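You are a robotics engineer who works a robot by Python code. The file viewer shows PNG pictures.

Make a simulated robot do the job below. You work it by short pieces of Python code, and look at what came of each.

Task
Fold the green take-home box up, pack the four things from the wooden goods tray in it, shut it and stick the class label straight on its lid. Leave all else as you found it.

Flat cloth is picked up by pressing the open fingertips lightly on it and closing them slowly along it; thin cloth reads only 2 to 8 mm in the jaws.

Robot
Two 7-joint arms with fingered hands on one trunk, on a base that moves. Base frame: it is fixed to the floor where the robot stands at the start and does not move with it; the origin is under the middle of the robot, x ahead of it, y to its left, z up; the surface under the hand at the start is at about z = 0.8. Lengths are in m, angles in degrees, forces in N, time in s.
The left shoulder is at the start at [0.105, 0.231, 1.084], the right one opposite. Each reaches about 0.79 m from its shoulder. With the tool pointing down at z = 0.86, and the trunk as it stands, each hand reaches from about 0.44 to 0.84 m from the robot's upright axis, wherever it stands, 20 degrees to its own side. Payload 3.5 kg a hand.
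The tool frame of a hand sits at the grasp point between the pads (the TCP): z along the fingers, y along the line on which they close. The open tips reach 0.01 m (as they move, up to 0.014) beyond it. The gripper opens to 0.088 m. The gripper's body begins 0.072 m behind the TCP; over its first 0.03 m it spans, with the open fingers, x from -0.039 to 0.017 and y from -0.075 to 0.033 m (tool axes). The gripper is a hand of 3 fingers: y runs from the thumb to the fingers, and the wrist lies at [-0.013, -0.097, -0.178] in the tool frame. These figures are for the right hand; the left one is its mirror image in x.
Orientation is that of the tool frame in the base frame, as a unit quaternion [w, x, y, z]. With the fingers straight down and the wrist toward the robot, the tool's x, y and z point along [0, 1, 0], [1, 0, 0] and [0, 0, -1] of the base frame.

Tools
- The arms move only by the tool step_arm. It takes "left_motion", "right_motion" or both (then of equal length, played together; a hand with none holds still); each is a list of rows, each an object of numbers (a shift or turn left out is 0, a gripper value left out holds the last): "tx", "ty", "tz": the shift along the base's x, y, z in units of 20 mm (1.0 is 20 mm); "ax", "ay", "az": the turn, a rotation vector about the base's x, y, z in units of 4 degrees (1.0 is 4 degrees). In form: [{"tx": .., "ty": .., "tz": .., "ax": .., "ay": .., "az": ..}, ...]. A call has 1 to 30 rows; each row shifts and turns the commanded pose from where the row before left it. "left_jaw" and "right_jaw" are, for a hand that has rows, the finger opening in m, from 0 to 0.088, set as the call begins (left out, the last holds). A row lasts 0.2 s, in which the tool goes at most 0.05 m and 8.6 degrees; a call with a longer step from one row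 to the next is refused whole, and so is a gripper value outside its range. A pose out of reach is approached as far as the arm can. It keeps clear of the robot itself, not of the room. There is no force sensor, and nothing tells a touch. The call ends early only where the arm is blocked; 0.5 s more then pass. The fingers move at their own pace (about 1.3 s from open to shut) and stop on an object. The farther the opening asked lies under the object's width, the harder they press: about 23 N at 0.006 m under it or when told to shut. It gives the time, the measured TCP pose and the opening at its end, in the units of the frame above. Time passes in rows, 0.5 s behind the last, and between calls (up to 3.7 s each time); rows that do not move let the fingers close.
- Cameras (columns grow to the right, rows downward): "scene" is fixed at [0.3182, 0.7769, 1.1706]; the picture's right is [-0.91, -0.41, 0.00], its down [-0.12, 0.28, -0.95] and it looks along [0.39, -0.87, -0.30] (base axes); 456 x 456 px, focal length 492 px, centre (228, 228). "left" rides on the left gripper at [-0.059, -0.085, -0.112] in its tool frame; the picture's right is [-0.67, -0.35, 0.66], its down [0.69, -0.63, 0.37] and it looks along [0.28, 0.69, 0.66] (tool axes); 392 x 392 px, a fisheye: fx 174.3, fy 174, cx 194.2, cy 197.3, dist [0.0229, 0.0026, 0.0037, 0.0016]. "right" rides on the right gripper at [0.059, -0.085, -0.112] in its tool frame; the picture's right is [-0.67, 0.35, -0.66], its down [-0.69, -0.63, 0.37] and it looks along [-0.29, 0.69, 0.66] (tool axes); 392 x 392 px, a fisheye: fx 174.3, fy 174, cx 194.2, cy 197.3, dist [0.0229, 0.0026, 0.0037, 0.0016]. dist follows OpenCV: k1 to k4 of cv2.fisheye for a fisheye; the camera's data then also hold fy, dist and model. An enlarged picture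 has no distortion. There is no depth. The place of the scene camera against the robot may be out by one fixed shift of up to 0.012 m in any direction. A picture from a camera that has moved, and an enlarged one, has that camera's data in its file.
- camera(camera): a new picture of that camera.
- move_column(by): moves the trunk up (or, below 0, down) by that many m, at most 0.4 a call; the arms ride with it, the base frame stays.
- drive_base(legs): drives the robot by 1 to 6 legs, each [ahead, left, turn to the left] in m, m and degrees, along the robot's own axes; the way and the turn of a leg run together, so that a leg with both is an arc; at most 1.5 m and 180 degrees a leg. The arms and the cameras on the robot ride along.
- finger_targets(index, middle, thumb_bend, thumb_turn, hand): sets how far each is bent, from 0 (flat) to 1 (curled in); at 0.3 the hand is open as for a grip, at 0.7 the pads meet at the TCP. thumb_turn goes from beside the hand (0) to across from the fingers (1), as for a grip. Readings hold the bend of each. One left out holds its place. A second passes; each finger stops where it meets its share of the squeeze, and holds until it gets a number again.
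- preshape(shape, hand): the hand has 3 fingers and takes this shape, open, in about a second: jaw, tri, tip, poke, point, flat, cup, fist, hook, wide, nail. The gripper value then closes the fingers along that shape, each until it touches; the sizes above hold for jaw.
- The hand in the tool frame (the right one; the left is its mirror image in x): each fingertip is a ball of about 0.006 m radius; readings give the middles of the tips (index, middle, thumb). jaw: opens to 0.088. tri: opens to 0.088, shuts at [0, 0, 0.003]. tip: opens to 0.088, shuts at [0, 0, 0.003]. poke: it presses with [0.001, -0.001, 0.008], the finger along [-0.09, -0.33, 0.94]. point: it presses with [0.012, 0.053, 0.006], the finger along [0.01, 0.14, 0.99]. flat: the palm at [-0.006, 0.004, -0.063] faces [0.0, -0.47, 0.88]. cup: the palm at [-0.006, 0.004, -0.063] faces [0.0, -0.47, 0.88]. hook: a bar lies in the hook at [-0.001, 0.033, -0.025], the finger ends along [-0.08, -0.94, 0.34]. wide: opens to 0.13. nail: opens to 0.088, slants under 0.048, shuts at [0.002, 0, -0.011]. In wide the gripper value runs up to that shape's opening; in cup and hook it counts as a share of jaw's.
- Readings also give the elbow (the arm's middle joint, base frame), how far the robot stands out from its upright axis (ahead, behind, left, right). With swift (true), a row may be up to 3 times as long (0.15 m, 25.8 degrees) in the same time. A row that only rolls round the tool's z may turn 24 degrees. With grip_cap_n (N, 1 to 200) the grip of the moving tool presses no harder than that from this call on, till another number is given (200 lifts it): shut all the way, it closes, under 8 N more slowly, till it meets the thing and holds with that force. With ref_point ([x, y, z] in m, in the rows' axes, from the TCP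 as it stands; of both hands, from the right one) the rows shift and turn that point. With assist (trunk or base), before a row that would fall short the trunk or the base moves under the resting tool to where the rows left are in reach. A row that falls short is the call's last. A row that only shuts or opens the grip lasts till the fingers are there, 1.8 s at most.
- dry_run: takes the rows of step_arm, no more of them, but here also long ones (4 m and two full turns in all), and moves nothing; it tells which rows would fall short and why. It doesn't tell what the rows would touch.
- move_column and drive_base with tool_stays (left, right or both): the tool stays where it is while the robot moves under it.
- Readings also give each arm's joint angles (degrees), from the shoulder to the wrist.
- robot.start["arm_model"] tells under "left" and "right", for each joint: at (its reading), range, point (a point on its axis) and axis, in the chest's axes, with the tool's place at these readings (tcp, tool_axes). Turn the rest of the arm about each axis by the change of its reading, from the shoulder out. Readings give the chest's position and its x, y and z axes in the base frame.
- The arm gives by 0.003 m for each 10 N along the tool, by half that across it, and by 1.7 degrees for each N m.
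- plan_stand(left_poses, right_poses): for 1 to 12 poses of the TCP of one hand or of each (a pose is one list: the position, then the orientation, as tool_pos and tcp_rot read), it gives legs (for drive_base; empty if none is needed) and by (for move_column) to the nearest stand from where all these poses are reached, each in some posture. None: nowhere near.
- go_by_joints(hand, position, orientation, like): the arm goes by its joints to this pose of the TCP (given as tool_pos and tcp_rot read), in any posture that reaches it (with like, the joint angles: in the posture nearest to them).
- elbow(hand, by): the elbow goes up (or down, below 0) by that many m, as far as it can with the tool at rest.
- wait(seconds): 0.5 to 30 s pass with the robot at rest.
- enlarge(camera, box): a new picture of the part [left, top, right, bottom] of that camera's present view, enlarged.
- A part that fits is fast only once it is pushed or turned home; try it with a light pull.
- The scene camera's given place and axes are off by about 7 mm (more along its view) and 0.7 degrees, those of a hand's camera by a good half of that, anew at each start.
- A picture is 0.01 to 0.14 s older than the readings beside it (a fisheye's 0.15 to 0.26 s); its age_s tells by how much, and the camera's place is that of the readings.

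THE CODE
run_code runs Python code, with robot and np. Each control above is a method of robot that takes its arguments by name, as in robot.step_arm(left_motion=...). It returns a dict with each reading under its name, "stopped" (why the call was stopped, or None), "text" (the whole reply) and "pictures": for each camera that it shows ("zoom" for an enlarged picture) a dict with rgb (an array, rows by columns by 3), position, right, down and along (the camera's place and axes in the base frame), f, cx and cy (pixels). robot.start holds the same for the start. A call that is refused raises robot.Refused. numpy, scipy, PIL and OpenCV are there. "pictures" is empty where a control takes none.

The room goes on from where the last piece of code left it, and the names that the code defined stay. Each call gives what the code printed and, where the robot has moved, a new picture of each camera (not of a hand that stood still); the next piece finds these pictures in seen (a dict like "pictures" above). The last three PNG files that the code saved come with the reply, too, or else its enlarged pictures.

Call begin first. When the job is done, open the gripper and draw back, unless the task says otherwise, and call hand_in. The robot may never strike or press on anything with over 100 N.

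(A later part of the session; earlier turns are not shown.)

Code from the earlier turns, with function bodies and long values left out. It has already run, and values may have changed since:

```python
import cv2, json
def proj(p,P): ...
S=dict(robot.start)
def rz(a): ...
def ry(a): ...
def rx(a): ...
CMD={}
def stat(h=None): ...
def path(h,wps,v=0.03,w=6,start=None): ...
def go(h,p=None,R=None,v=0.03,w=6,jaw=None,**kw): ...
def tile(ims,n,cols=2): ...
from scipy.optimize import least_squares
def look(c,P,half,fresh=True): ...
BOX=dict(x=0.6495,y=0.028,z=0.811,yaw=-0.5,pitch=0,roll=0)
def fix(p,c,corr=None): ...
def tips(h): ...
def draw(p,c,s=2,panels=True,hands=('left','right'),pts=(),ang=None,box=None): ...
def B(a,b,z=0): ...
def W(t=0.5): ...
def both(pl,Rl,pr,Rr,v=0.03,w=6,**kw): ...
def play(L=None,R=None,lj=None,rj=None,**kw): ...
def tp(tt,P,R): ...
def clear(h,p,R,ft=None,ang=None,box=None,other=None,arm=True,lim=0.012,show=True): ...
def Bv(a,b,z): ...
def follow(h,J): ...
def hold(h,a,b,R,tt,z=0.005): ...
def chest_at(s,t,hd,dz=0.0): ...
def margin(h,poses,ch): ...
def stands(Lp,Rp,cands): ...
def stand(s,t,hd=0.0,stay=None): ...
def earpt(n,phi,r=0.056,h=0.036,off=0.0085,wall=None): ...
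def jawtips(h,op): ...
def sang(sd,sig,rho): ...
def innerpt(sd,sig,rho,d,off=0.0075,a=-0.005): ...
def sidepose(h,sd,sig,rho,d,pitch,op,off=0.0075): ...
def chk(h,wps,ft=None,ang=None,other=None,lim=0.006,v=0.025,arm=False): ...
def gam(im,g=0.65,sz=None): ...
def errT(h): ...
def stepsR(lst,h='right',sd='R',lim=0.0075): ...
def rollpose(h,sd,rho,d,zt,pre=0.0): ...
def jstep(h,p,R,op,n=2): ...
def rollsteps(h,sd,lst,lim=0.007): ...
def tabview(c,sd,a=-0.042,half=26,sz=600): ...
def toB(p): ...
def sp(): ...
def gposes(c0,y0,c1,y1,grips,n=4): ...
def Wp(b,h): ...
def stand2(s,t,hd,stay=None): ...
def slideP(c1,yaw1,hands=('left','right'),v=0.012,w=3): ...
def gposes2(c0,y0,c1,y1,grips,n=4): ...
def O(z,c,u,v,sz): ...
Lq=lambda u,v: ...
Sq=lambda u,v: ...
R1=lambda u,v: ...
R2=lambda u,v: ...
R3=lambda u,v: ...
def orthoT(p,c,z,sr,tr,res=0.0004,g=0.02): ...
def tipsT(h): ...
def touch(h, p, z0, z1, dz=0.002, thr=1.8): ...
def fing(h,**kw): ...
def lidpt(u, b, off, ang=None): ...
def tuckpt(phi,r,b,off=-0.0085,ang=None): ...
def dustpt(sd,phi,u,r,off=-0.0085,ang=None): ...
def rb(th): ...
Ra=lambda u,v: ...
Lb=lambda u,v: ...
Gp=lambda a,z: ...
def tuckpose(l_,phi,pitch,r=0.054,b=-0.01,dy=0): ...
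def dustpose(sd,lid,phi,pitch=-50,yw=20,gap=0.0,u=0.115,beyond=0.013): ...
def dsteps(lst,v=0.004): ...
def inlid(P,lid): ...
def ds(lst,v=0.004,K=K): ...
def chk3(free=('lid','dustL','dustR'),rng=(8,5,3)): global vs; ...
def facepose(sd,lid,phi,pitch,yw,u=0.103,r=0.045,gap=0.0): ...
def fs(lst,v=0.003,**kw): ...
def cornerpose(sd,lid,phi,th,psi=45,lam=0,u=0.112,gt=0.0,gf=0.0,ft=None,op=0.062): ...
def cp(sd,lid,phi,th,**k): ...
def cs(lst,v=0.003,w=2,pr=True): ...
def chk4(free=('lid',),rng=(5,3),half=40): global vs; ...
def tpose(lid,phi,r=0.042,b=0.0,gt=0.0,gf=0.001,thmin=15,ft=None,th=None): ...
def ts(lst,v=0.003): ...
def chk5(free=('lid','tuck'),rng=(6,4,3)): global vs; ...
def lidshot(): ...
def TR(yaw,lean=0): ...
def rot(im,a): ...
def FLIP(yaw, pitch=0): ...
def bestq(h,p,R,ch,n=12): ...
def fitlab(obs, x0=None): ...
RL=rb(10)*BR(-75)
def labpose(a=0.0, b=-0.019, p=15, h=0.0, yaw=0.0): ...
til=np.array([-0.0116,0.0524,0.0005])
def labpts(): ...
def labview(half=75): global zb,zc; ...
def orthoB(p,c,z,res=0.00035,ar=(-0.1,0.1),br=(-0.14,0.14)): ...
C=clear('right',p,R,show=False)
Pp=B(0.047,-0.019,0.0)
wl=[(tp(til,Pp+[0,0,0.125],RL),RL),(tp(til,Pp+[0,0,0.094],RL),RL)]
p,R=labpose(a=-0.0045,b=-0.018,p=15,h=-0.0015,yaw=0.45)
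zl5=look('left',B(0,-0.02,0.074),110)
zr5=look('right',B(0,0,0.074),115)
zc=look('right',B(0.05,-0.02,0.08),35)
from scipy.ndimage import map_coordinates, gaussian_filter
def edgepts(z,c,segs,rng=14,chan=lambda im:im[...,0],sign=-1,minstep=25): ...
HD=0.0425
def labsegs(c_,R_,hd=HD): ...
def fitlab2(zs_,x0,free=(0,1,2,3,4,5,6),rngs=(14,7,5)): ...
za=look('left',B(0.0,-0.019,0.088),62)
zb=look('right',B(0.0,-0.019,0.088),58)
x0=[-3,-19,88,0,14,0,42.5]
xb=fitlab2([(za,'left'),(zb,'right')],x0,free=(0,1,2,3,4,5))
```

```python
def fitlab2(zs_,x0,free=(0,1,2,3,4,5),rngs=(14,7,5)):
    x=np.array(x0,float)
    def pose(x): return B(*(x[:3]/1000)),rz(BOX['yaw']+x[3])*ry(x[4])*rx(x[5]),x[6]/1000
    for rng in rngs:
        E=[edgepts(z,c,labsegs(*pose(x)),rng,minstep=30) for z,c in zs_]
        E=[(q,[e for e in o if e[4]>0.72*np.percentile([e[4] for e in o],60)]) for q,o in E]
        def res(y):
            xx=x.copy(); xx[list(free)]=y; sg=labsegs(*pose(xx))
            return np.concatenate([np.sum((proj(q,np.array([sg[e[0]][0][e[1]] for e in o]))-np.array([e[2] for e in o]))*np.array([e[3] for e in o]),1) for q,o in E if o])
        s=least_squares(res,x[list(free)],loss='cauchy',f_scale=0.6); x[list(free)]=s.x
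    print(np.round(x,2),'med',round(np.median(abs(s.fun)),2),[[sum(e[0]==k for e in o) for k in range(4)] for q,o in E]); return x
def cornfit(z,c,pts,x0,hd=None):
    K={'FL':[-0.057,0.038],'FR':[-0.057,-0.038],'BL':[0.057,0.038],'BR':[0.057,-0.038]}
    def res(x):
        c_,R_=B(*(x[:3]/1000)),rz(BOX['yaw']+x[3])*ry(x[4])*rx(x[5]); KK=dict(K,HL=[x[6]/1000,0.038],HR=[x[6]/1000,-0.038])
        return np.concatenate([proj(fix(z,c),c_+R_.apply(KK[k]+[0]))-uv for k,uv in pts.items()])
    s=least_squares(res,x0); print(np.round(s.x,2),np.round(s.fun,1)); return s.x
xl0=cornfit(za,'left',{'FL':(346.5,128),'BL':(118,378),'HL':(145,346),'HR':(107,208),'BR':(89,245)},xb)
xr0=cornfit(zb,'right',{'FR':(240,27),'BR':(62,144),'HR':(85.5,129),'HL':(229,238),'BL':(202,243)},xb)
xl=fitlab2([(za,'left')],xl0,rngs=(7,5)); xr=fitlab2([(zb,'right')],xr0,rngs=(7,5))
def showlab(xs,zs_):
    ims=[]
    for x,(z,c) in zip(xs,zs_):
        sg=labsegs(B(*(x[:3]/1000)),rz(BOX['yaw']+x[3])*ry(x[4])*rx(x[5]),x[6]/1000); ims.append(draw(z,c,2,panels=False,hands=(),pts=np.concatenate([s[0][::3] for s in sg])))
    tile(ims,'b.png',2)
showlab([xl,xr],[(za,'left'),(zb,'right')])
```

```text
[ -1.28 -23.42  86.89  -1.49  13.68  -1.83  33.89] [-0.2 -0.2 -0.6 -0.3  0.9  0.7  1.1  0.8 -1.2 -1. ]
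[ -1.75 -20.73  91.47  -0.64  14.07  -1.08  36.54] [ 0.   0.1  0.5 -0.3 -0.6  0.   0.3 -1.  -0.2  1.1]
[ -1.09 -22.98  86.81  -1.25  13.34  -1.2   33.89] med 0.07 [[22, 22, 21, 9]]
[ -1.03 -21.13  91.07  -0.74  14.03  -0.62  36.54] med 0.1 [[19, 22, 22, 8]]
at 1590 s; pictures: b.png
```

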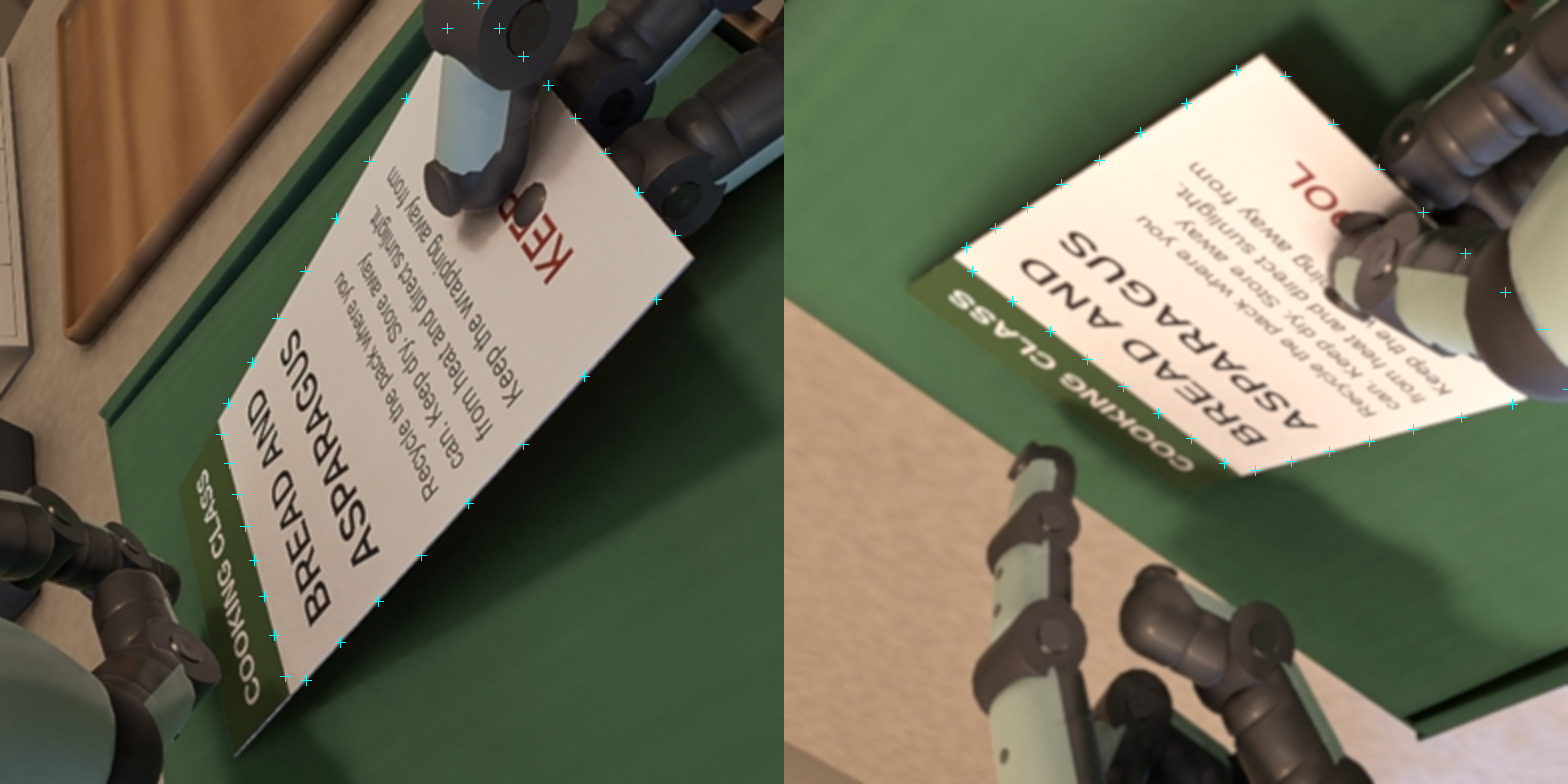

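```python
p,R=labpose(a=-0.0048,b=-0.0145,p=15,h=-0.0025,yaw=1.6)
go('right',p+[0,0,0.003],R,v=0.001,w=0.4); go('right',p,R,v=0.001,w=1); W(0.5); print(errT('right'))
za=look('left',B(0.0,-0.019,0.088),62); zb=look('right',B(0.0,-0.019,0.088),58)
xl=fitlab2([(za,'left')],np.r_[xl[:6]+[0,2.5,-1,1.2,0,0],35.3],rngs=(12,7,5)); xr=fitlab2([(zb,'right')],np.r_[xr[:6]+[0,2.5,-1,1.2,0,0],35.3],rngs=(12,7,5))
showlab([xl,xr],[(za,'left'),(zb,'right')])
zl5=look('left',B(0,-0.02,0.074),110,False); zr5=look('right',B(0,0,0.074),115,False)
tile([orthoB(zl5,'left',0.074),orthoB(zr5,'right',0.074)],'c.png',2)
```

```text
[ 1.4 -2.1  0.8]
[ -1.84 -21.08  86.74   0.86  12.34   2.49  35.3 ] med 0.16 [[22, 22, 21, 9]]
[ -1.35 -17.51  92.19   1.59  12.3    3.5   35.3 ] med 0.07 [[20, 22, 22, 8]]
at 1593 s; pictures: scene, b.png, c.png
```

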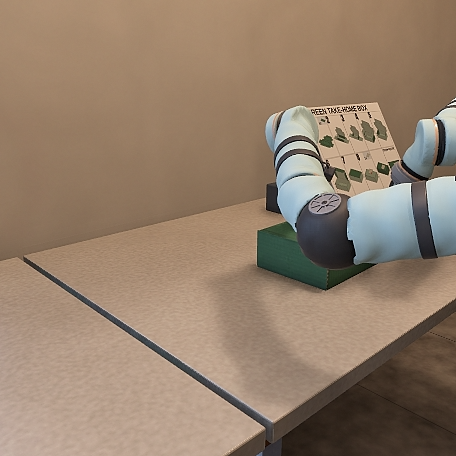

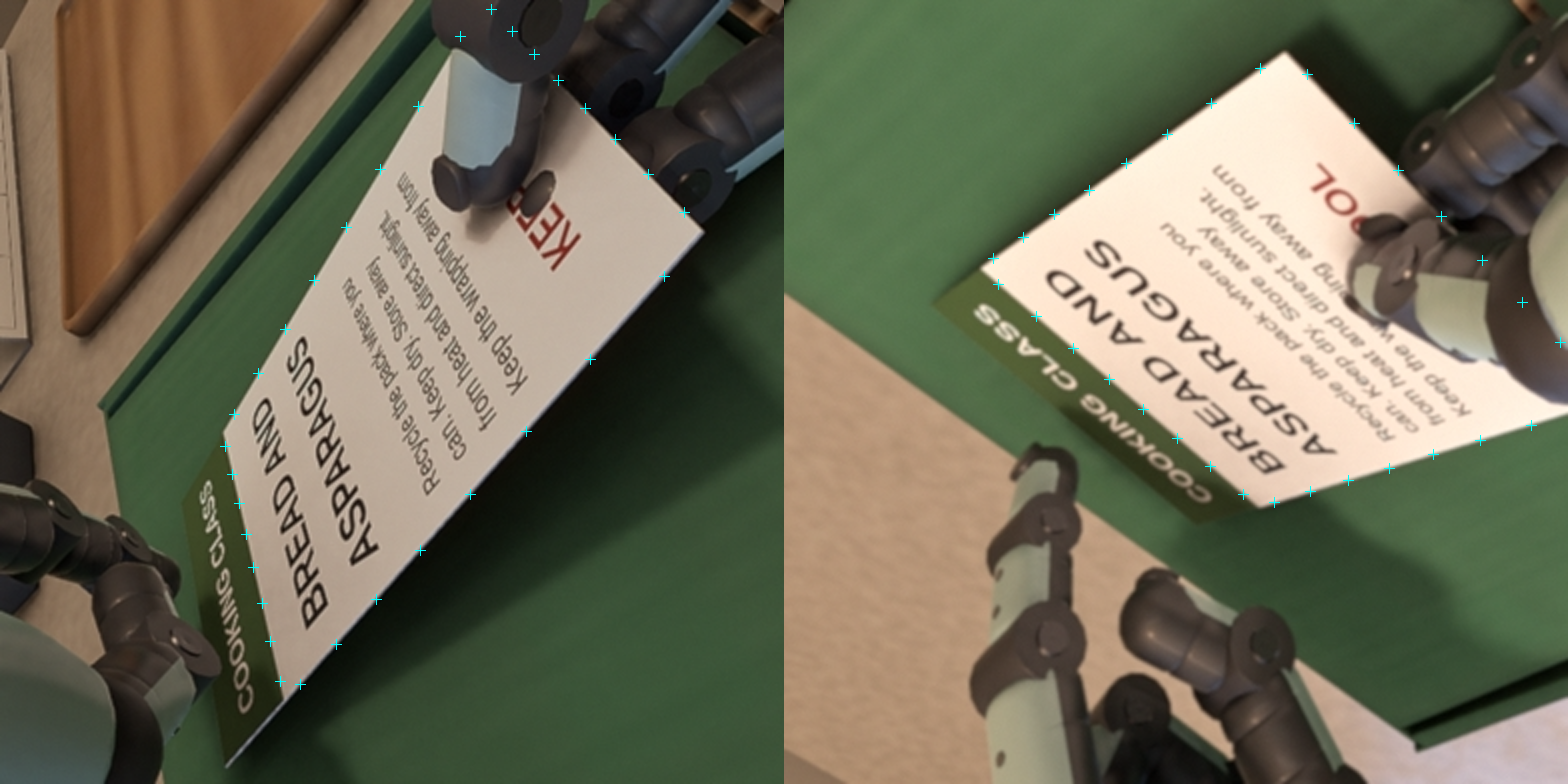

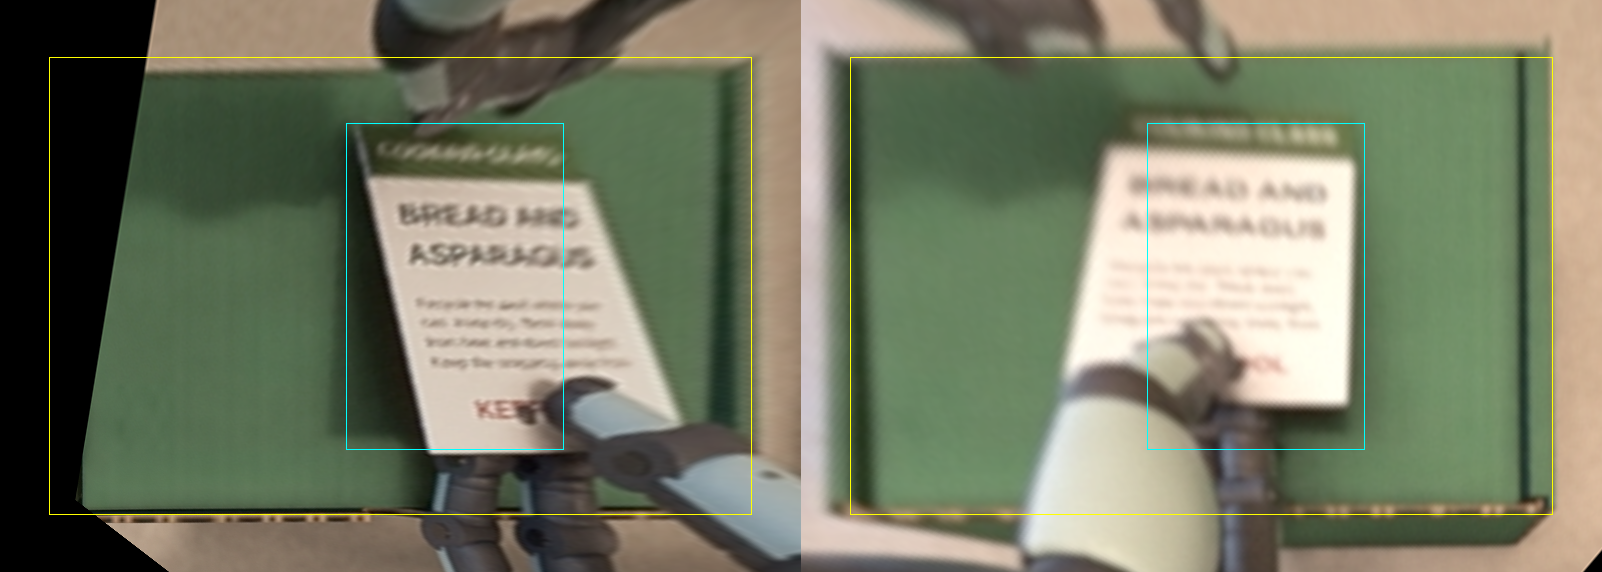

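```python
Pp=B(0.0445,-0.019,0.0)
for z in (0.090,0.087,0.085,0.0835,0.082):
    go('left',tp(til,Pp+[0,0,z],RL),RL,v=0.0015); print(z,errT('left'),np.round(toB(tips('left')[0])*1000,1),S['left_fingertips'][0])
za=look('left',B(0.0,-0.019,0.088),66); zb=look('right',B(0.0,-0.019,0.088),58)
xl=fitlab2([(za,'left')],np.r_[xl[:5],0,35.3],rngs=(14,7,5)); xr=fitlab2([(zb,'right')],np.r_[xr[:5],0.5,35.3],rngs=(14,7,5))
showlab([xl,xr],[(za,'left'),(zb,'right')])
```

```text
0.09 [2.  0.2 0.9] [ 47.3 -18.7  91. ] [-0.0112, 0.0524, 0.0007]
0.087 [ 0.8 -0.6  1.6] [ 46.  -19.5  88.7] [-0.0112, 0.0524, 0.0007]
0.085 [ 0.5 -0.1  1.5] [ 45.7 -19.   86.6] [-0.0112, 0.0524, 0.0007]
0.0835 [0.1 0.3 1.7] [ 45.3 -18.6  85.4] [-0.0112, 0.0524, 0.0007]
0.082 [1.2 0.6 1.7] [ 46.9 -19.1  84.3] [-0.011, 0.0533, 0.0004]
[ -0.45 -22.42  85.34   0.72  13.13   0.32  35.3 ] med 0.08 [[21, 19, 21, 9]]
[ -1.54 -17.48  91.7    1.46  13.19   1.19  35.3 ] med 0.03 [[20, 20, 22, 8]]
at 1596 s; pictures: scene, left, b.png
```

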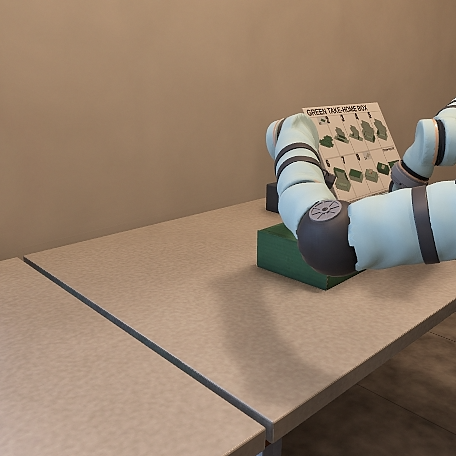

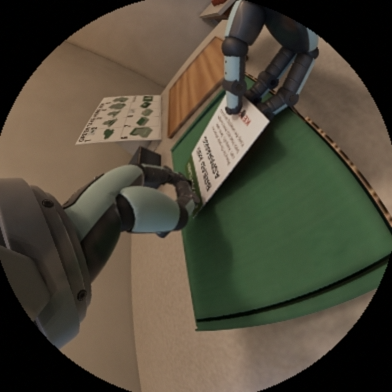

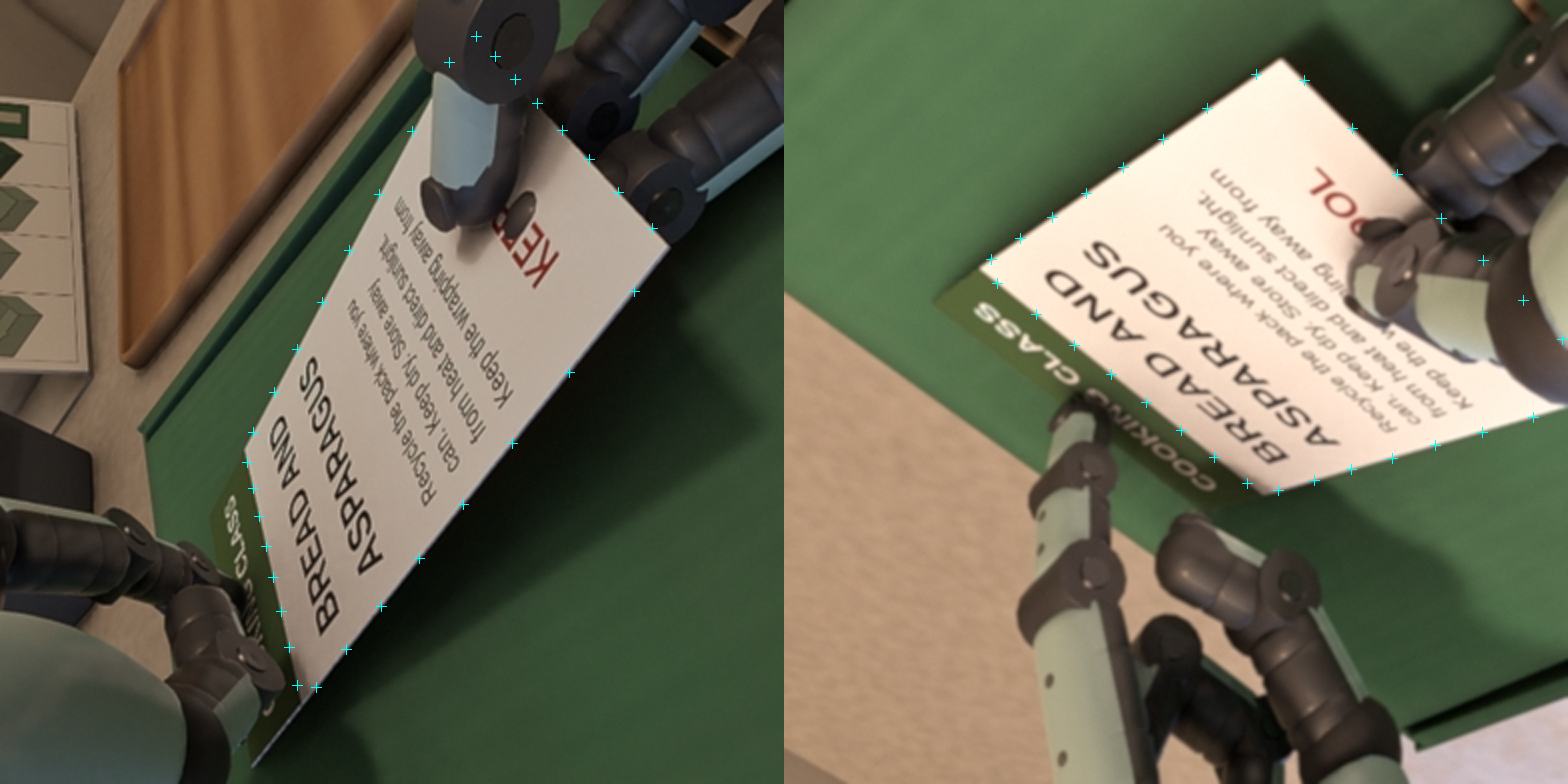

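```python
go('left',tp(til,Pp+[0,0,0.0805],RL),RL,v=0.001); print(errT('left'),np.round(toB(tips('left')[0])*1000,1),S['left_fingertips'][0])
go('right',CMD['right'][0]+Bv(0,0.0012,0),rz(-0.5)*CMD['right'][1],v=0.0006,w=0.3)
def lm(rng=(14,7,5),xl0=None,xr0=None):
    global xl,xr,za,zb
    za=look('left',B(0.0,-0.019,0.08),70); zb=look('right',B(0.0,-0.019,0.08),60)
    xl=fitlab2([(za,'left')],xl if xl0 is None else xl0,rngs=rng); xr=fitlab2([(zb,'right')],xr if xr0 is None else xr0,rngs=rng); showlab([xl,xr],[(za,'left'),(zb,'right')])
lm()
go('right',None,None,jaw=0.010); W(0.8); print(S['right_fingertips'],errT('left'))
lm()
```

```text
[0.4 1.5 2.5] [ 46.2 -18.2  83.8] [-0.011, 0.0533, 0.0004]
[ -0.84 -21.19  85.73   0.46  13.45  -0.76  35.3 ] med 0.08 [[21, 19, 21, 9]]
[ -1.25 -16.43  90.57   0.98  13.48   0.17  35.3 ] med 0.03 [[20, 19, 22, 8]]
[[0.0051, 0.0108, 0.0039], [-0.0089, 0.0099, 0.003], [0.0018, -0.0128, 0.003]] [-0.2 -0.2  2.4]
[ -1.1  -22.16  84.74   0.74  12.68  -0.78  35.3 ] med 0.04 [[21, 18, 15, 19]]
[-1.100e+00 -1.738e+01  8.960e+01  1.060e+00  1.275e+01  5.000e-02
  3.530e+01] med 0.02 [[16, 19, 22, 13]]
at 1600 s; pictures: scene, right, left, b.png
```

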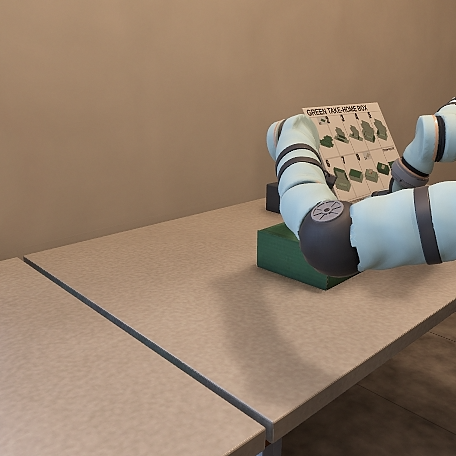

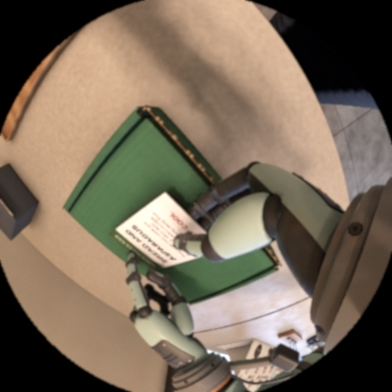

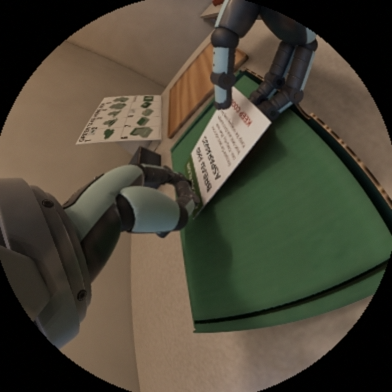

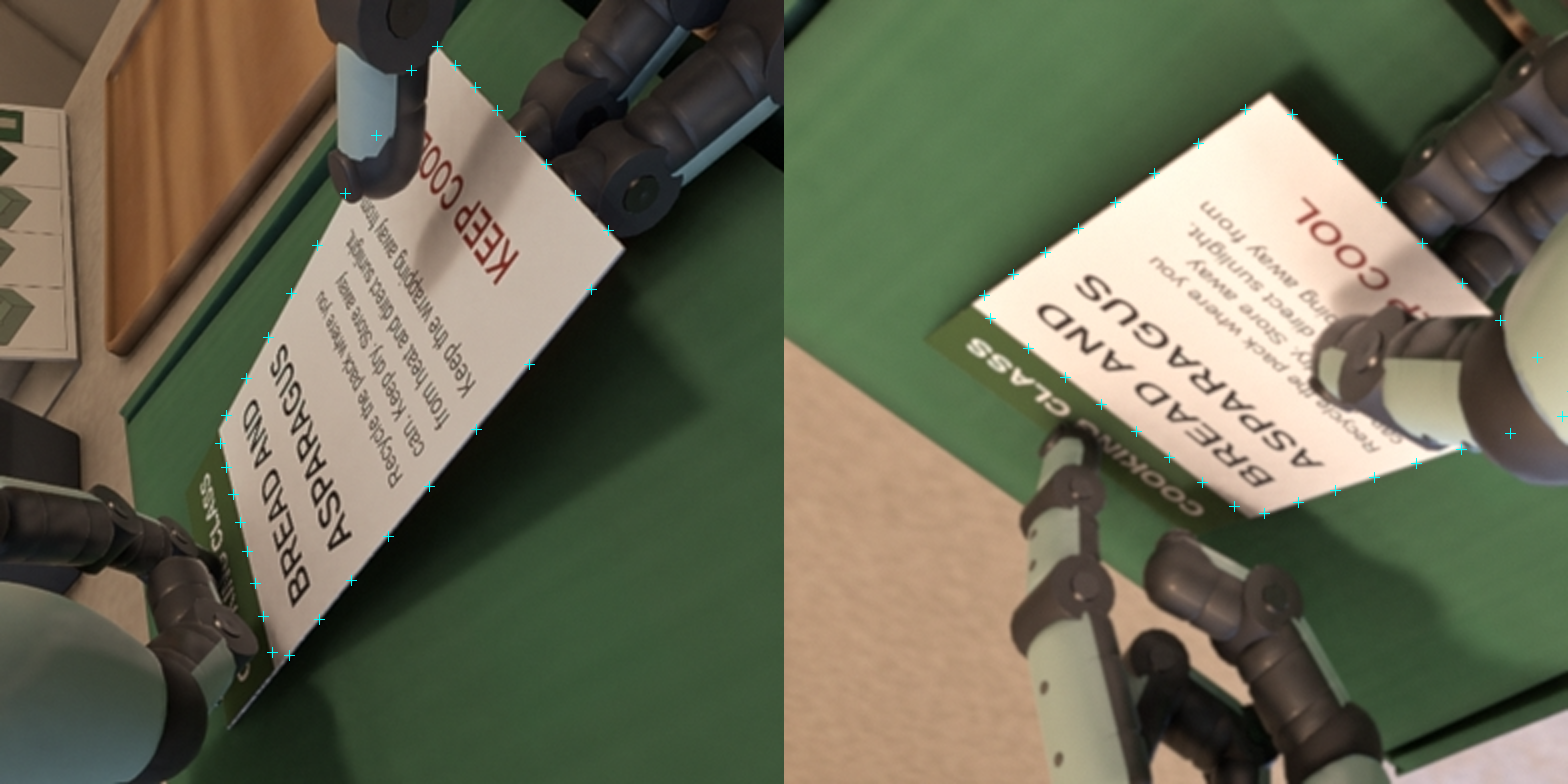

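```python
p0,R0=CMD['right']; pl0=CMD['left'][0]
for d,dz in ((0,0),(0.008,0.001),(0.016,0.001),(0.024,0.001),(0.035,0.002)): clear('right',p0+Bv(-d,0,dz),R0,arm=False,lim=0.006)
both(pl0+[0,0,-0.0005],None,p0+Bv(-0.008,0,0.001),None,v=0.001)
print(errT('left'),errT('right')); lm()
```

```text
right ik 0.00  [(-2, 'mid1', 'front'), (-2, 'mid2', 'front'), (0, 'idx2', 'front'), (1, 'idx1', 'front'), (2, 'mid2', 'lid'), (2, 'mid2', 'tuck'), (4, 'idx2', 'lid'), (4, 'idx2', 'tuck'), (4, 'mid1', 'lid')]
right ik 0.00  [(1, 'mid2', 'front'), (2, 'idx2', 'front'), (6, 'mid1', 'front'), (6, 'mid2', 'lid'), (6, 'mid2', 'tuck')]
right ik 0.00  [(3, 'mid2', 'front'), (4, 'idx2', 'front')]
right ik 0.00  [(5, 'idx2', 'front'), (6, 'mid2', 'front')]
right ik 0.00  []
[0.8 1.1 2.2] [1.3 1.2 6.6]
[ -2.44 -22.69  82.62   0.94  11.15  -0.82  35.3 ] med 0.19 [[22, 19, 17, 18]]
[ -2.36 -18.04  87.21   1.23  11.29   0.19  35.3 ] med 0.04 [[14, 21, 22, 15]]
at 1602 s; pictures: scene, right, left, b.png
```

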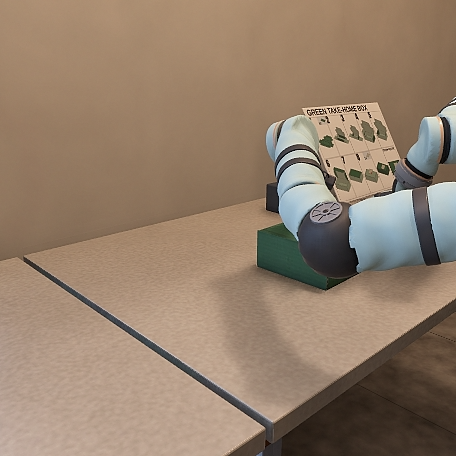

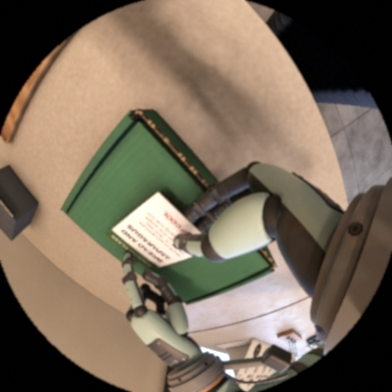

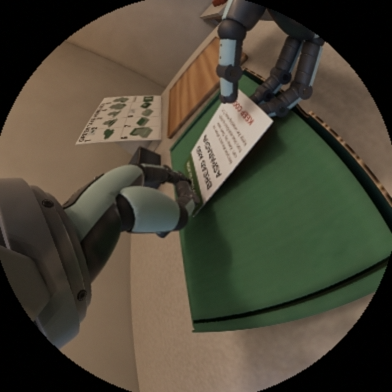

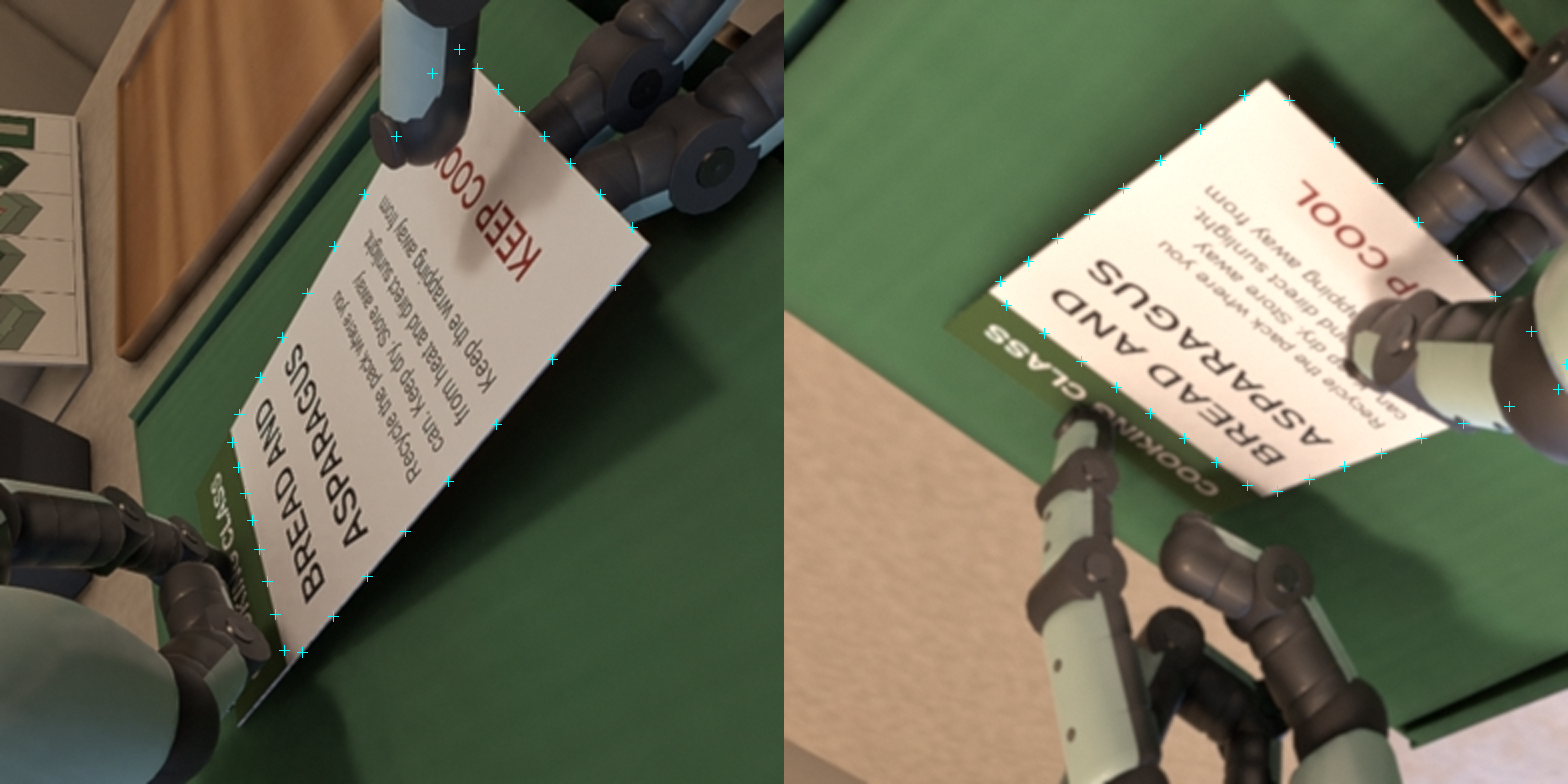

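```python
stat(); print([np.round(toB(t)*1000,1) for t in tips('right')])
go('right',CMD['right'][0]+[0,0,0.006],None,v=0.002); stat(); print([np.round(toB(t)*1000,1) for t in tips('right')])
z1=look('left',B(-0.075,-0.015,0.08),35); z2=look('right',B(-0.07,-0.03,0.08),50)
tile([cv2.resize(gam(z['rgb'],0.7),(800,800),interpolation=cv2.INTER_CUBIC) for z in (z1,z2)],'c.png',2)
```

```text
left pos [ 0.5583 -0.1343  0.8808] err mm [1.2 0.7 2.2] rot err [-0.7  0.   0.4] open 0.0001 point q [72.3, 43.3, -36.9, 84.5, 102.0, -81.8, -8.2]
right pos [ 0.4458 -0.1478  0.9039] err mm [1.6 0.6 6.6] rot err [0.8 0.2 0.1] open 0.0089 jaw q [111.6, 30.8, -86.6, 107.3, 92.3, -94.9, -48.4]
[array([-57.1, -23.1,  93.7]), array([-58.2,  -7.8,  91.4]), array([-49.6, -20.4, 116.2])]
left pos [ 0.5585 -0.1347  0.8811] err mm [1.4 0.3 2.5] rot err [-0.8  0.   0.3] open 0.0001 point q [72.3, 43.4, -36.9, 84.7, 102.1, -81.8, -8.2]
right pos [ 0.4446 -0.1498  0.9058] err mm [ 0.4 -1.4  2.5] rot err [ 0.3 -0.1  0.2] open 0.009 jaw q [112.1, 30.9, -86.8, 107.5, 92.5, -95.4, -48.1]
[array([-57.4, -25.5,  95.7]), array([-57.8, -11.5,  94.9]), array([-50. , -22.6, 118.2])]
at 1604 s; pictures: scene, c.png
```

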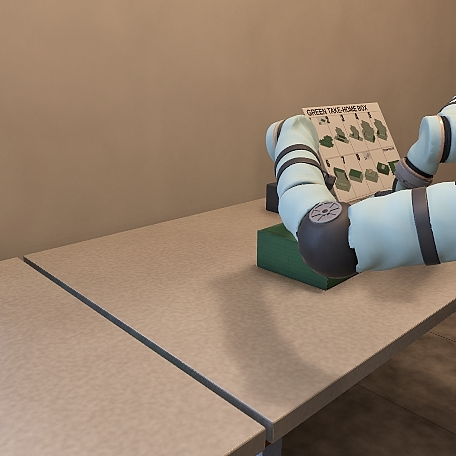

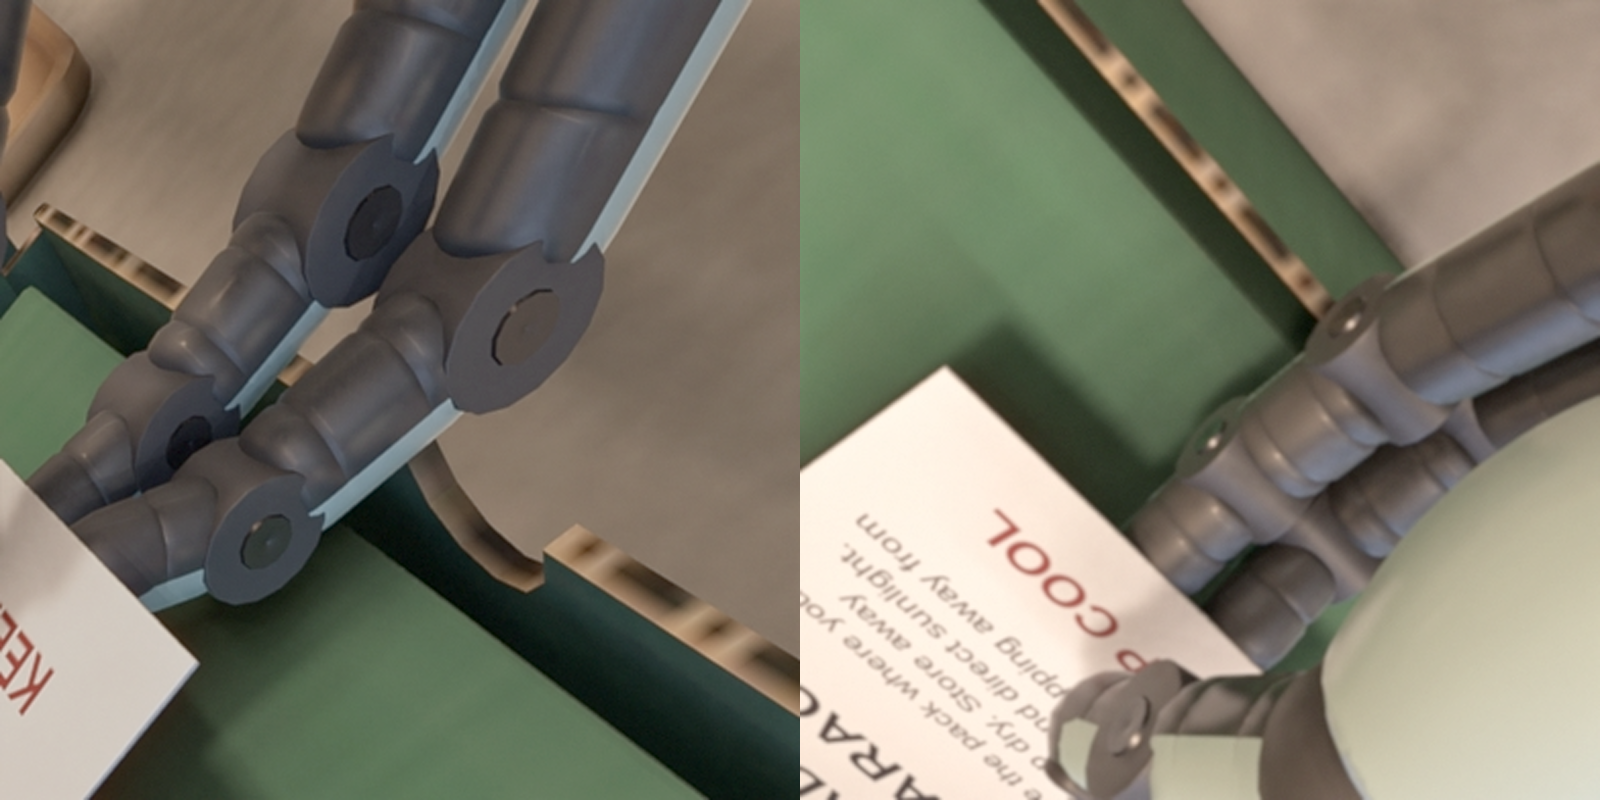

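```python
go('right',CMD['right'][0]+[0,0,0.004],None,v=0.002); print(errT('right'))
p0=CMD['right'][0]; pl0=CMD['left'][0]
both(pl0+[0,0,-0.0005],None,p0+Bv(-0.007,0,0.001),None,v=0.001); print(errT('left'),errT('right'))
both(pl0+[0,0,-0.0012],None,p0+Bv(-0.015,0,0.002),None,v=0.001); print(errT('left'),errT('right'))
go('right',p0+Bv(-0.03,0,0.02),None,v=0.004); W(0.5); print(errT('left'),errT('right'),np.round(toB(tips('left')[0])*1000,1))
zl5=look('left',B(0,-0.02,0.074),115); zr5=look('right',B(0,0,0.074),115)
tile([orthoB(zl5,'left',0.073),orthoB(zr5,'right',0.073)],'c.png',2)
z1=look('left',B(-0.075,-0.015,0.08),60,False); z2=look('right',B(-0.07,-0.08,0.06),50,False)
tile([cv2.resize(gam(z['rgb'],0.7),(800,800),interpolation=cv2.INTER_CUBIC) for z in (z1,z2)],'b.png',2)
```

```text
[ 0.2 -1.   0.8]
[0.5 1.  2.4] [ 0.7 -0.4  0.9]
[1.3 1.5 2.6] [ 0.6 -0.7 -0.2]
[0.6 1.2 2.6] [ 1.7 -0.1  0.5] [ 45.1 -18.4  82. ]
at 1611 s; pictures: scene, right, left, c.png, b.png
```

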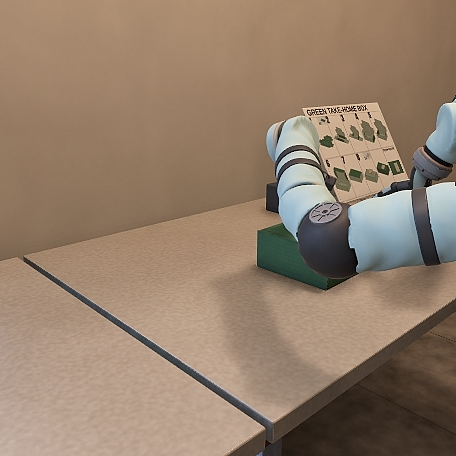

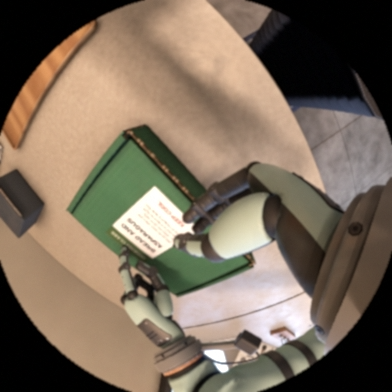

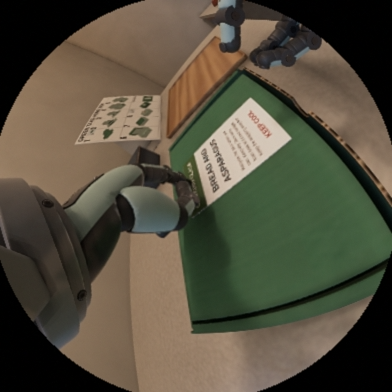

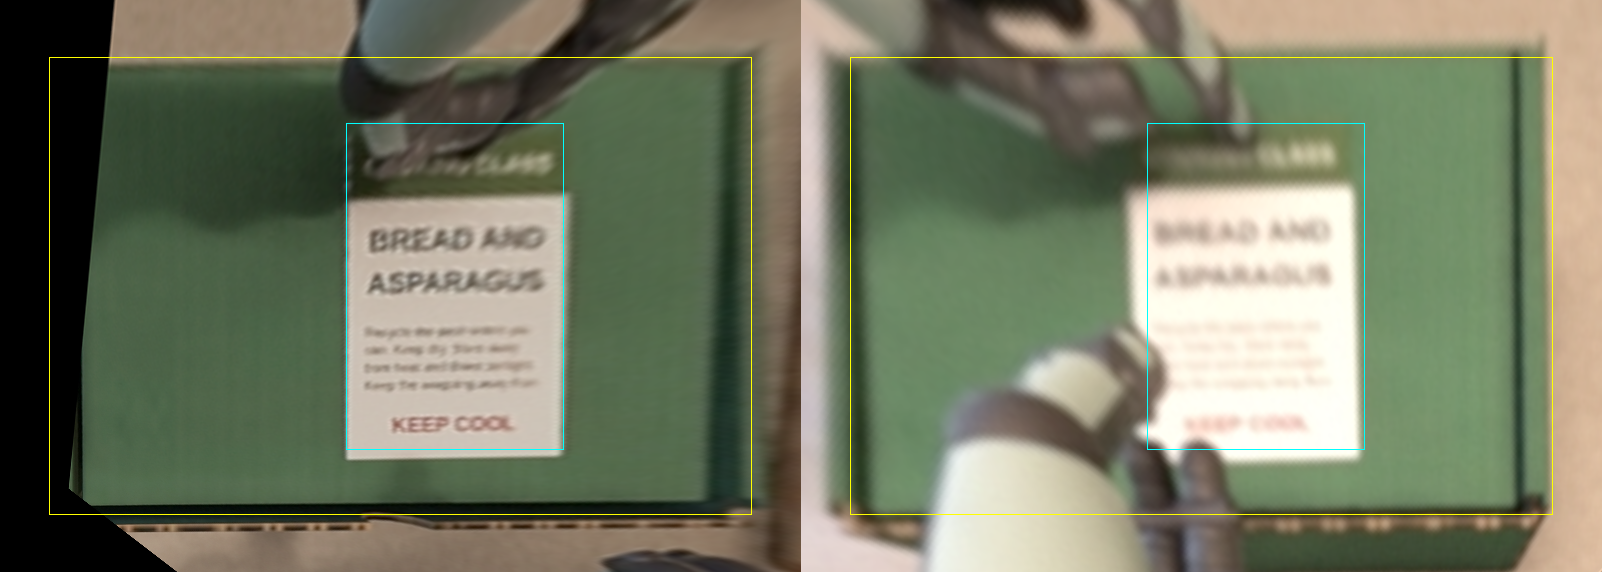

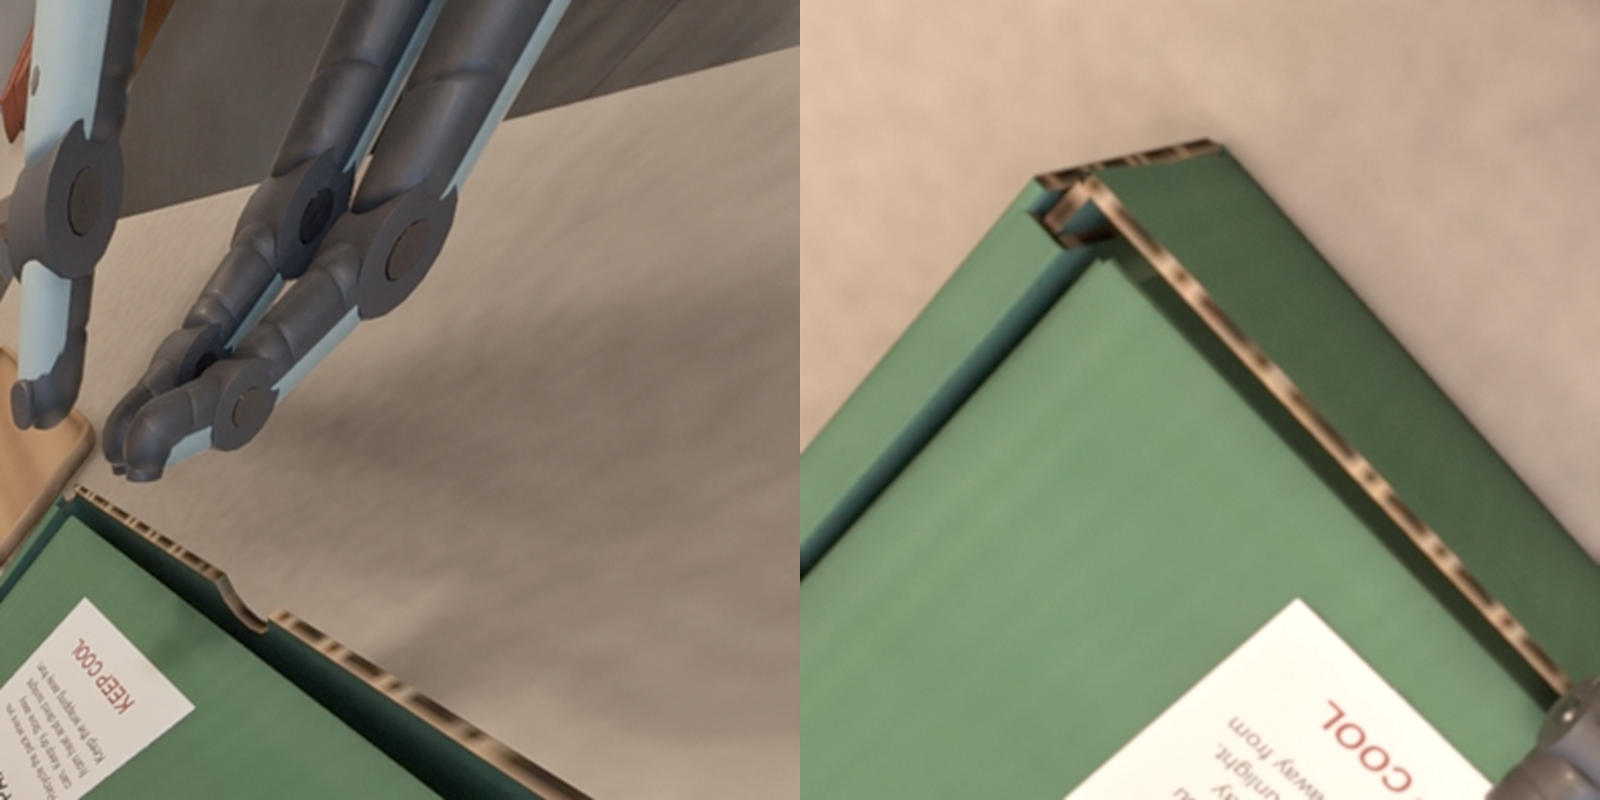

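```python
go('right',CMD['right'][0]+Bv(-0.02,-0.05,0.03),None,v=0.01)
def zl_(a): return 0.0828+(a-0.045)*np.tan(np.radians(2.3))
def press(a,b,depth=0.0055,R=None,lift=0.012,first=False):
    R=R or RL
    if not first:
        go('left',tp(til,B(a,b,zl_(a)+lift),R),R,v=0.01); go('left',tp(til,B(a,b,zl_(a)+0.001),R),R,v=0.004)
    out=[]
    for d in (0.002,0.004,depth):
        go('left',tp(til,B(a,b,zl_(a)-d),R),R,v=0.001); out.append((errT('left')[2],round(toB(tips('left')[0])[2]*1000,1)))
    W(1.0); print(a,b,out,errT('left'),S['left_fingertips'][0])
    go('left',tp(til,B(a,b,zl_(a)+0.004),R),R,v=0.002); go('left',tp(til,B(a,b,zl_(a)+lift),R),R,v=0.008)
press(0.0445,-0.019,first=True)
press(-0.002,-0.020)
press(-0.042,-0.020)
zl5=look('left',B(0,-0.02,0.074),115); zr5=look('right',B(0,0,0.074),115)
tile([orthoB(zl5,'left',0.073),orthoB(zr5,'right',0.073)],'c.png',2)
```

```text
0.0445 -0.019 [(np.float64(1.1), np.float64(81.1)), (np.float64(1.6), np.float64(82.3)), (np.float64(2.4), np.float64(82.8))] [ 0.8 -0.1  2.8] [-0.0112, 0.0534, 0.0002]
-0.002 -0.02 [(np.float64(0.5), np.float64(79.8)), (np.float64(1.5), np.float64(79.5)), (np.float64(1.4), np.float64(79.6))] [0.7 0.5 2.7] [-0.0117, 0.0532, -0.0003]
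-0.042 -0.02 [(np.float64(0.8), np.float64(80.0)), (np.float64(3.2), np.float64(79.5)), (np.float64(2.4), np.float64(78.6))] [0.4 0.5 2.7] [-0.0114, 0.0537, -0.0011]
at 1634 s; pictures: scene, right, left, c.png
```

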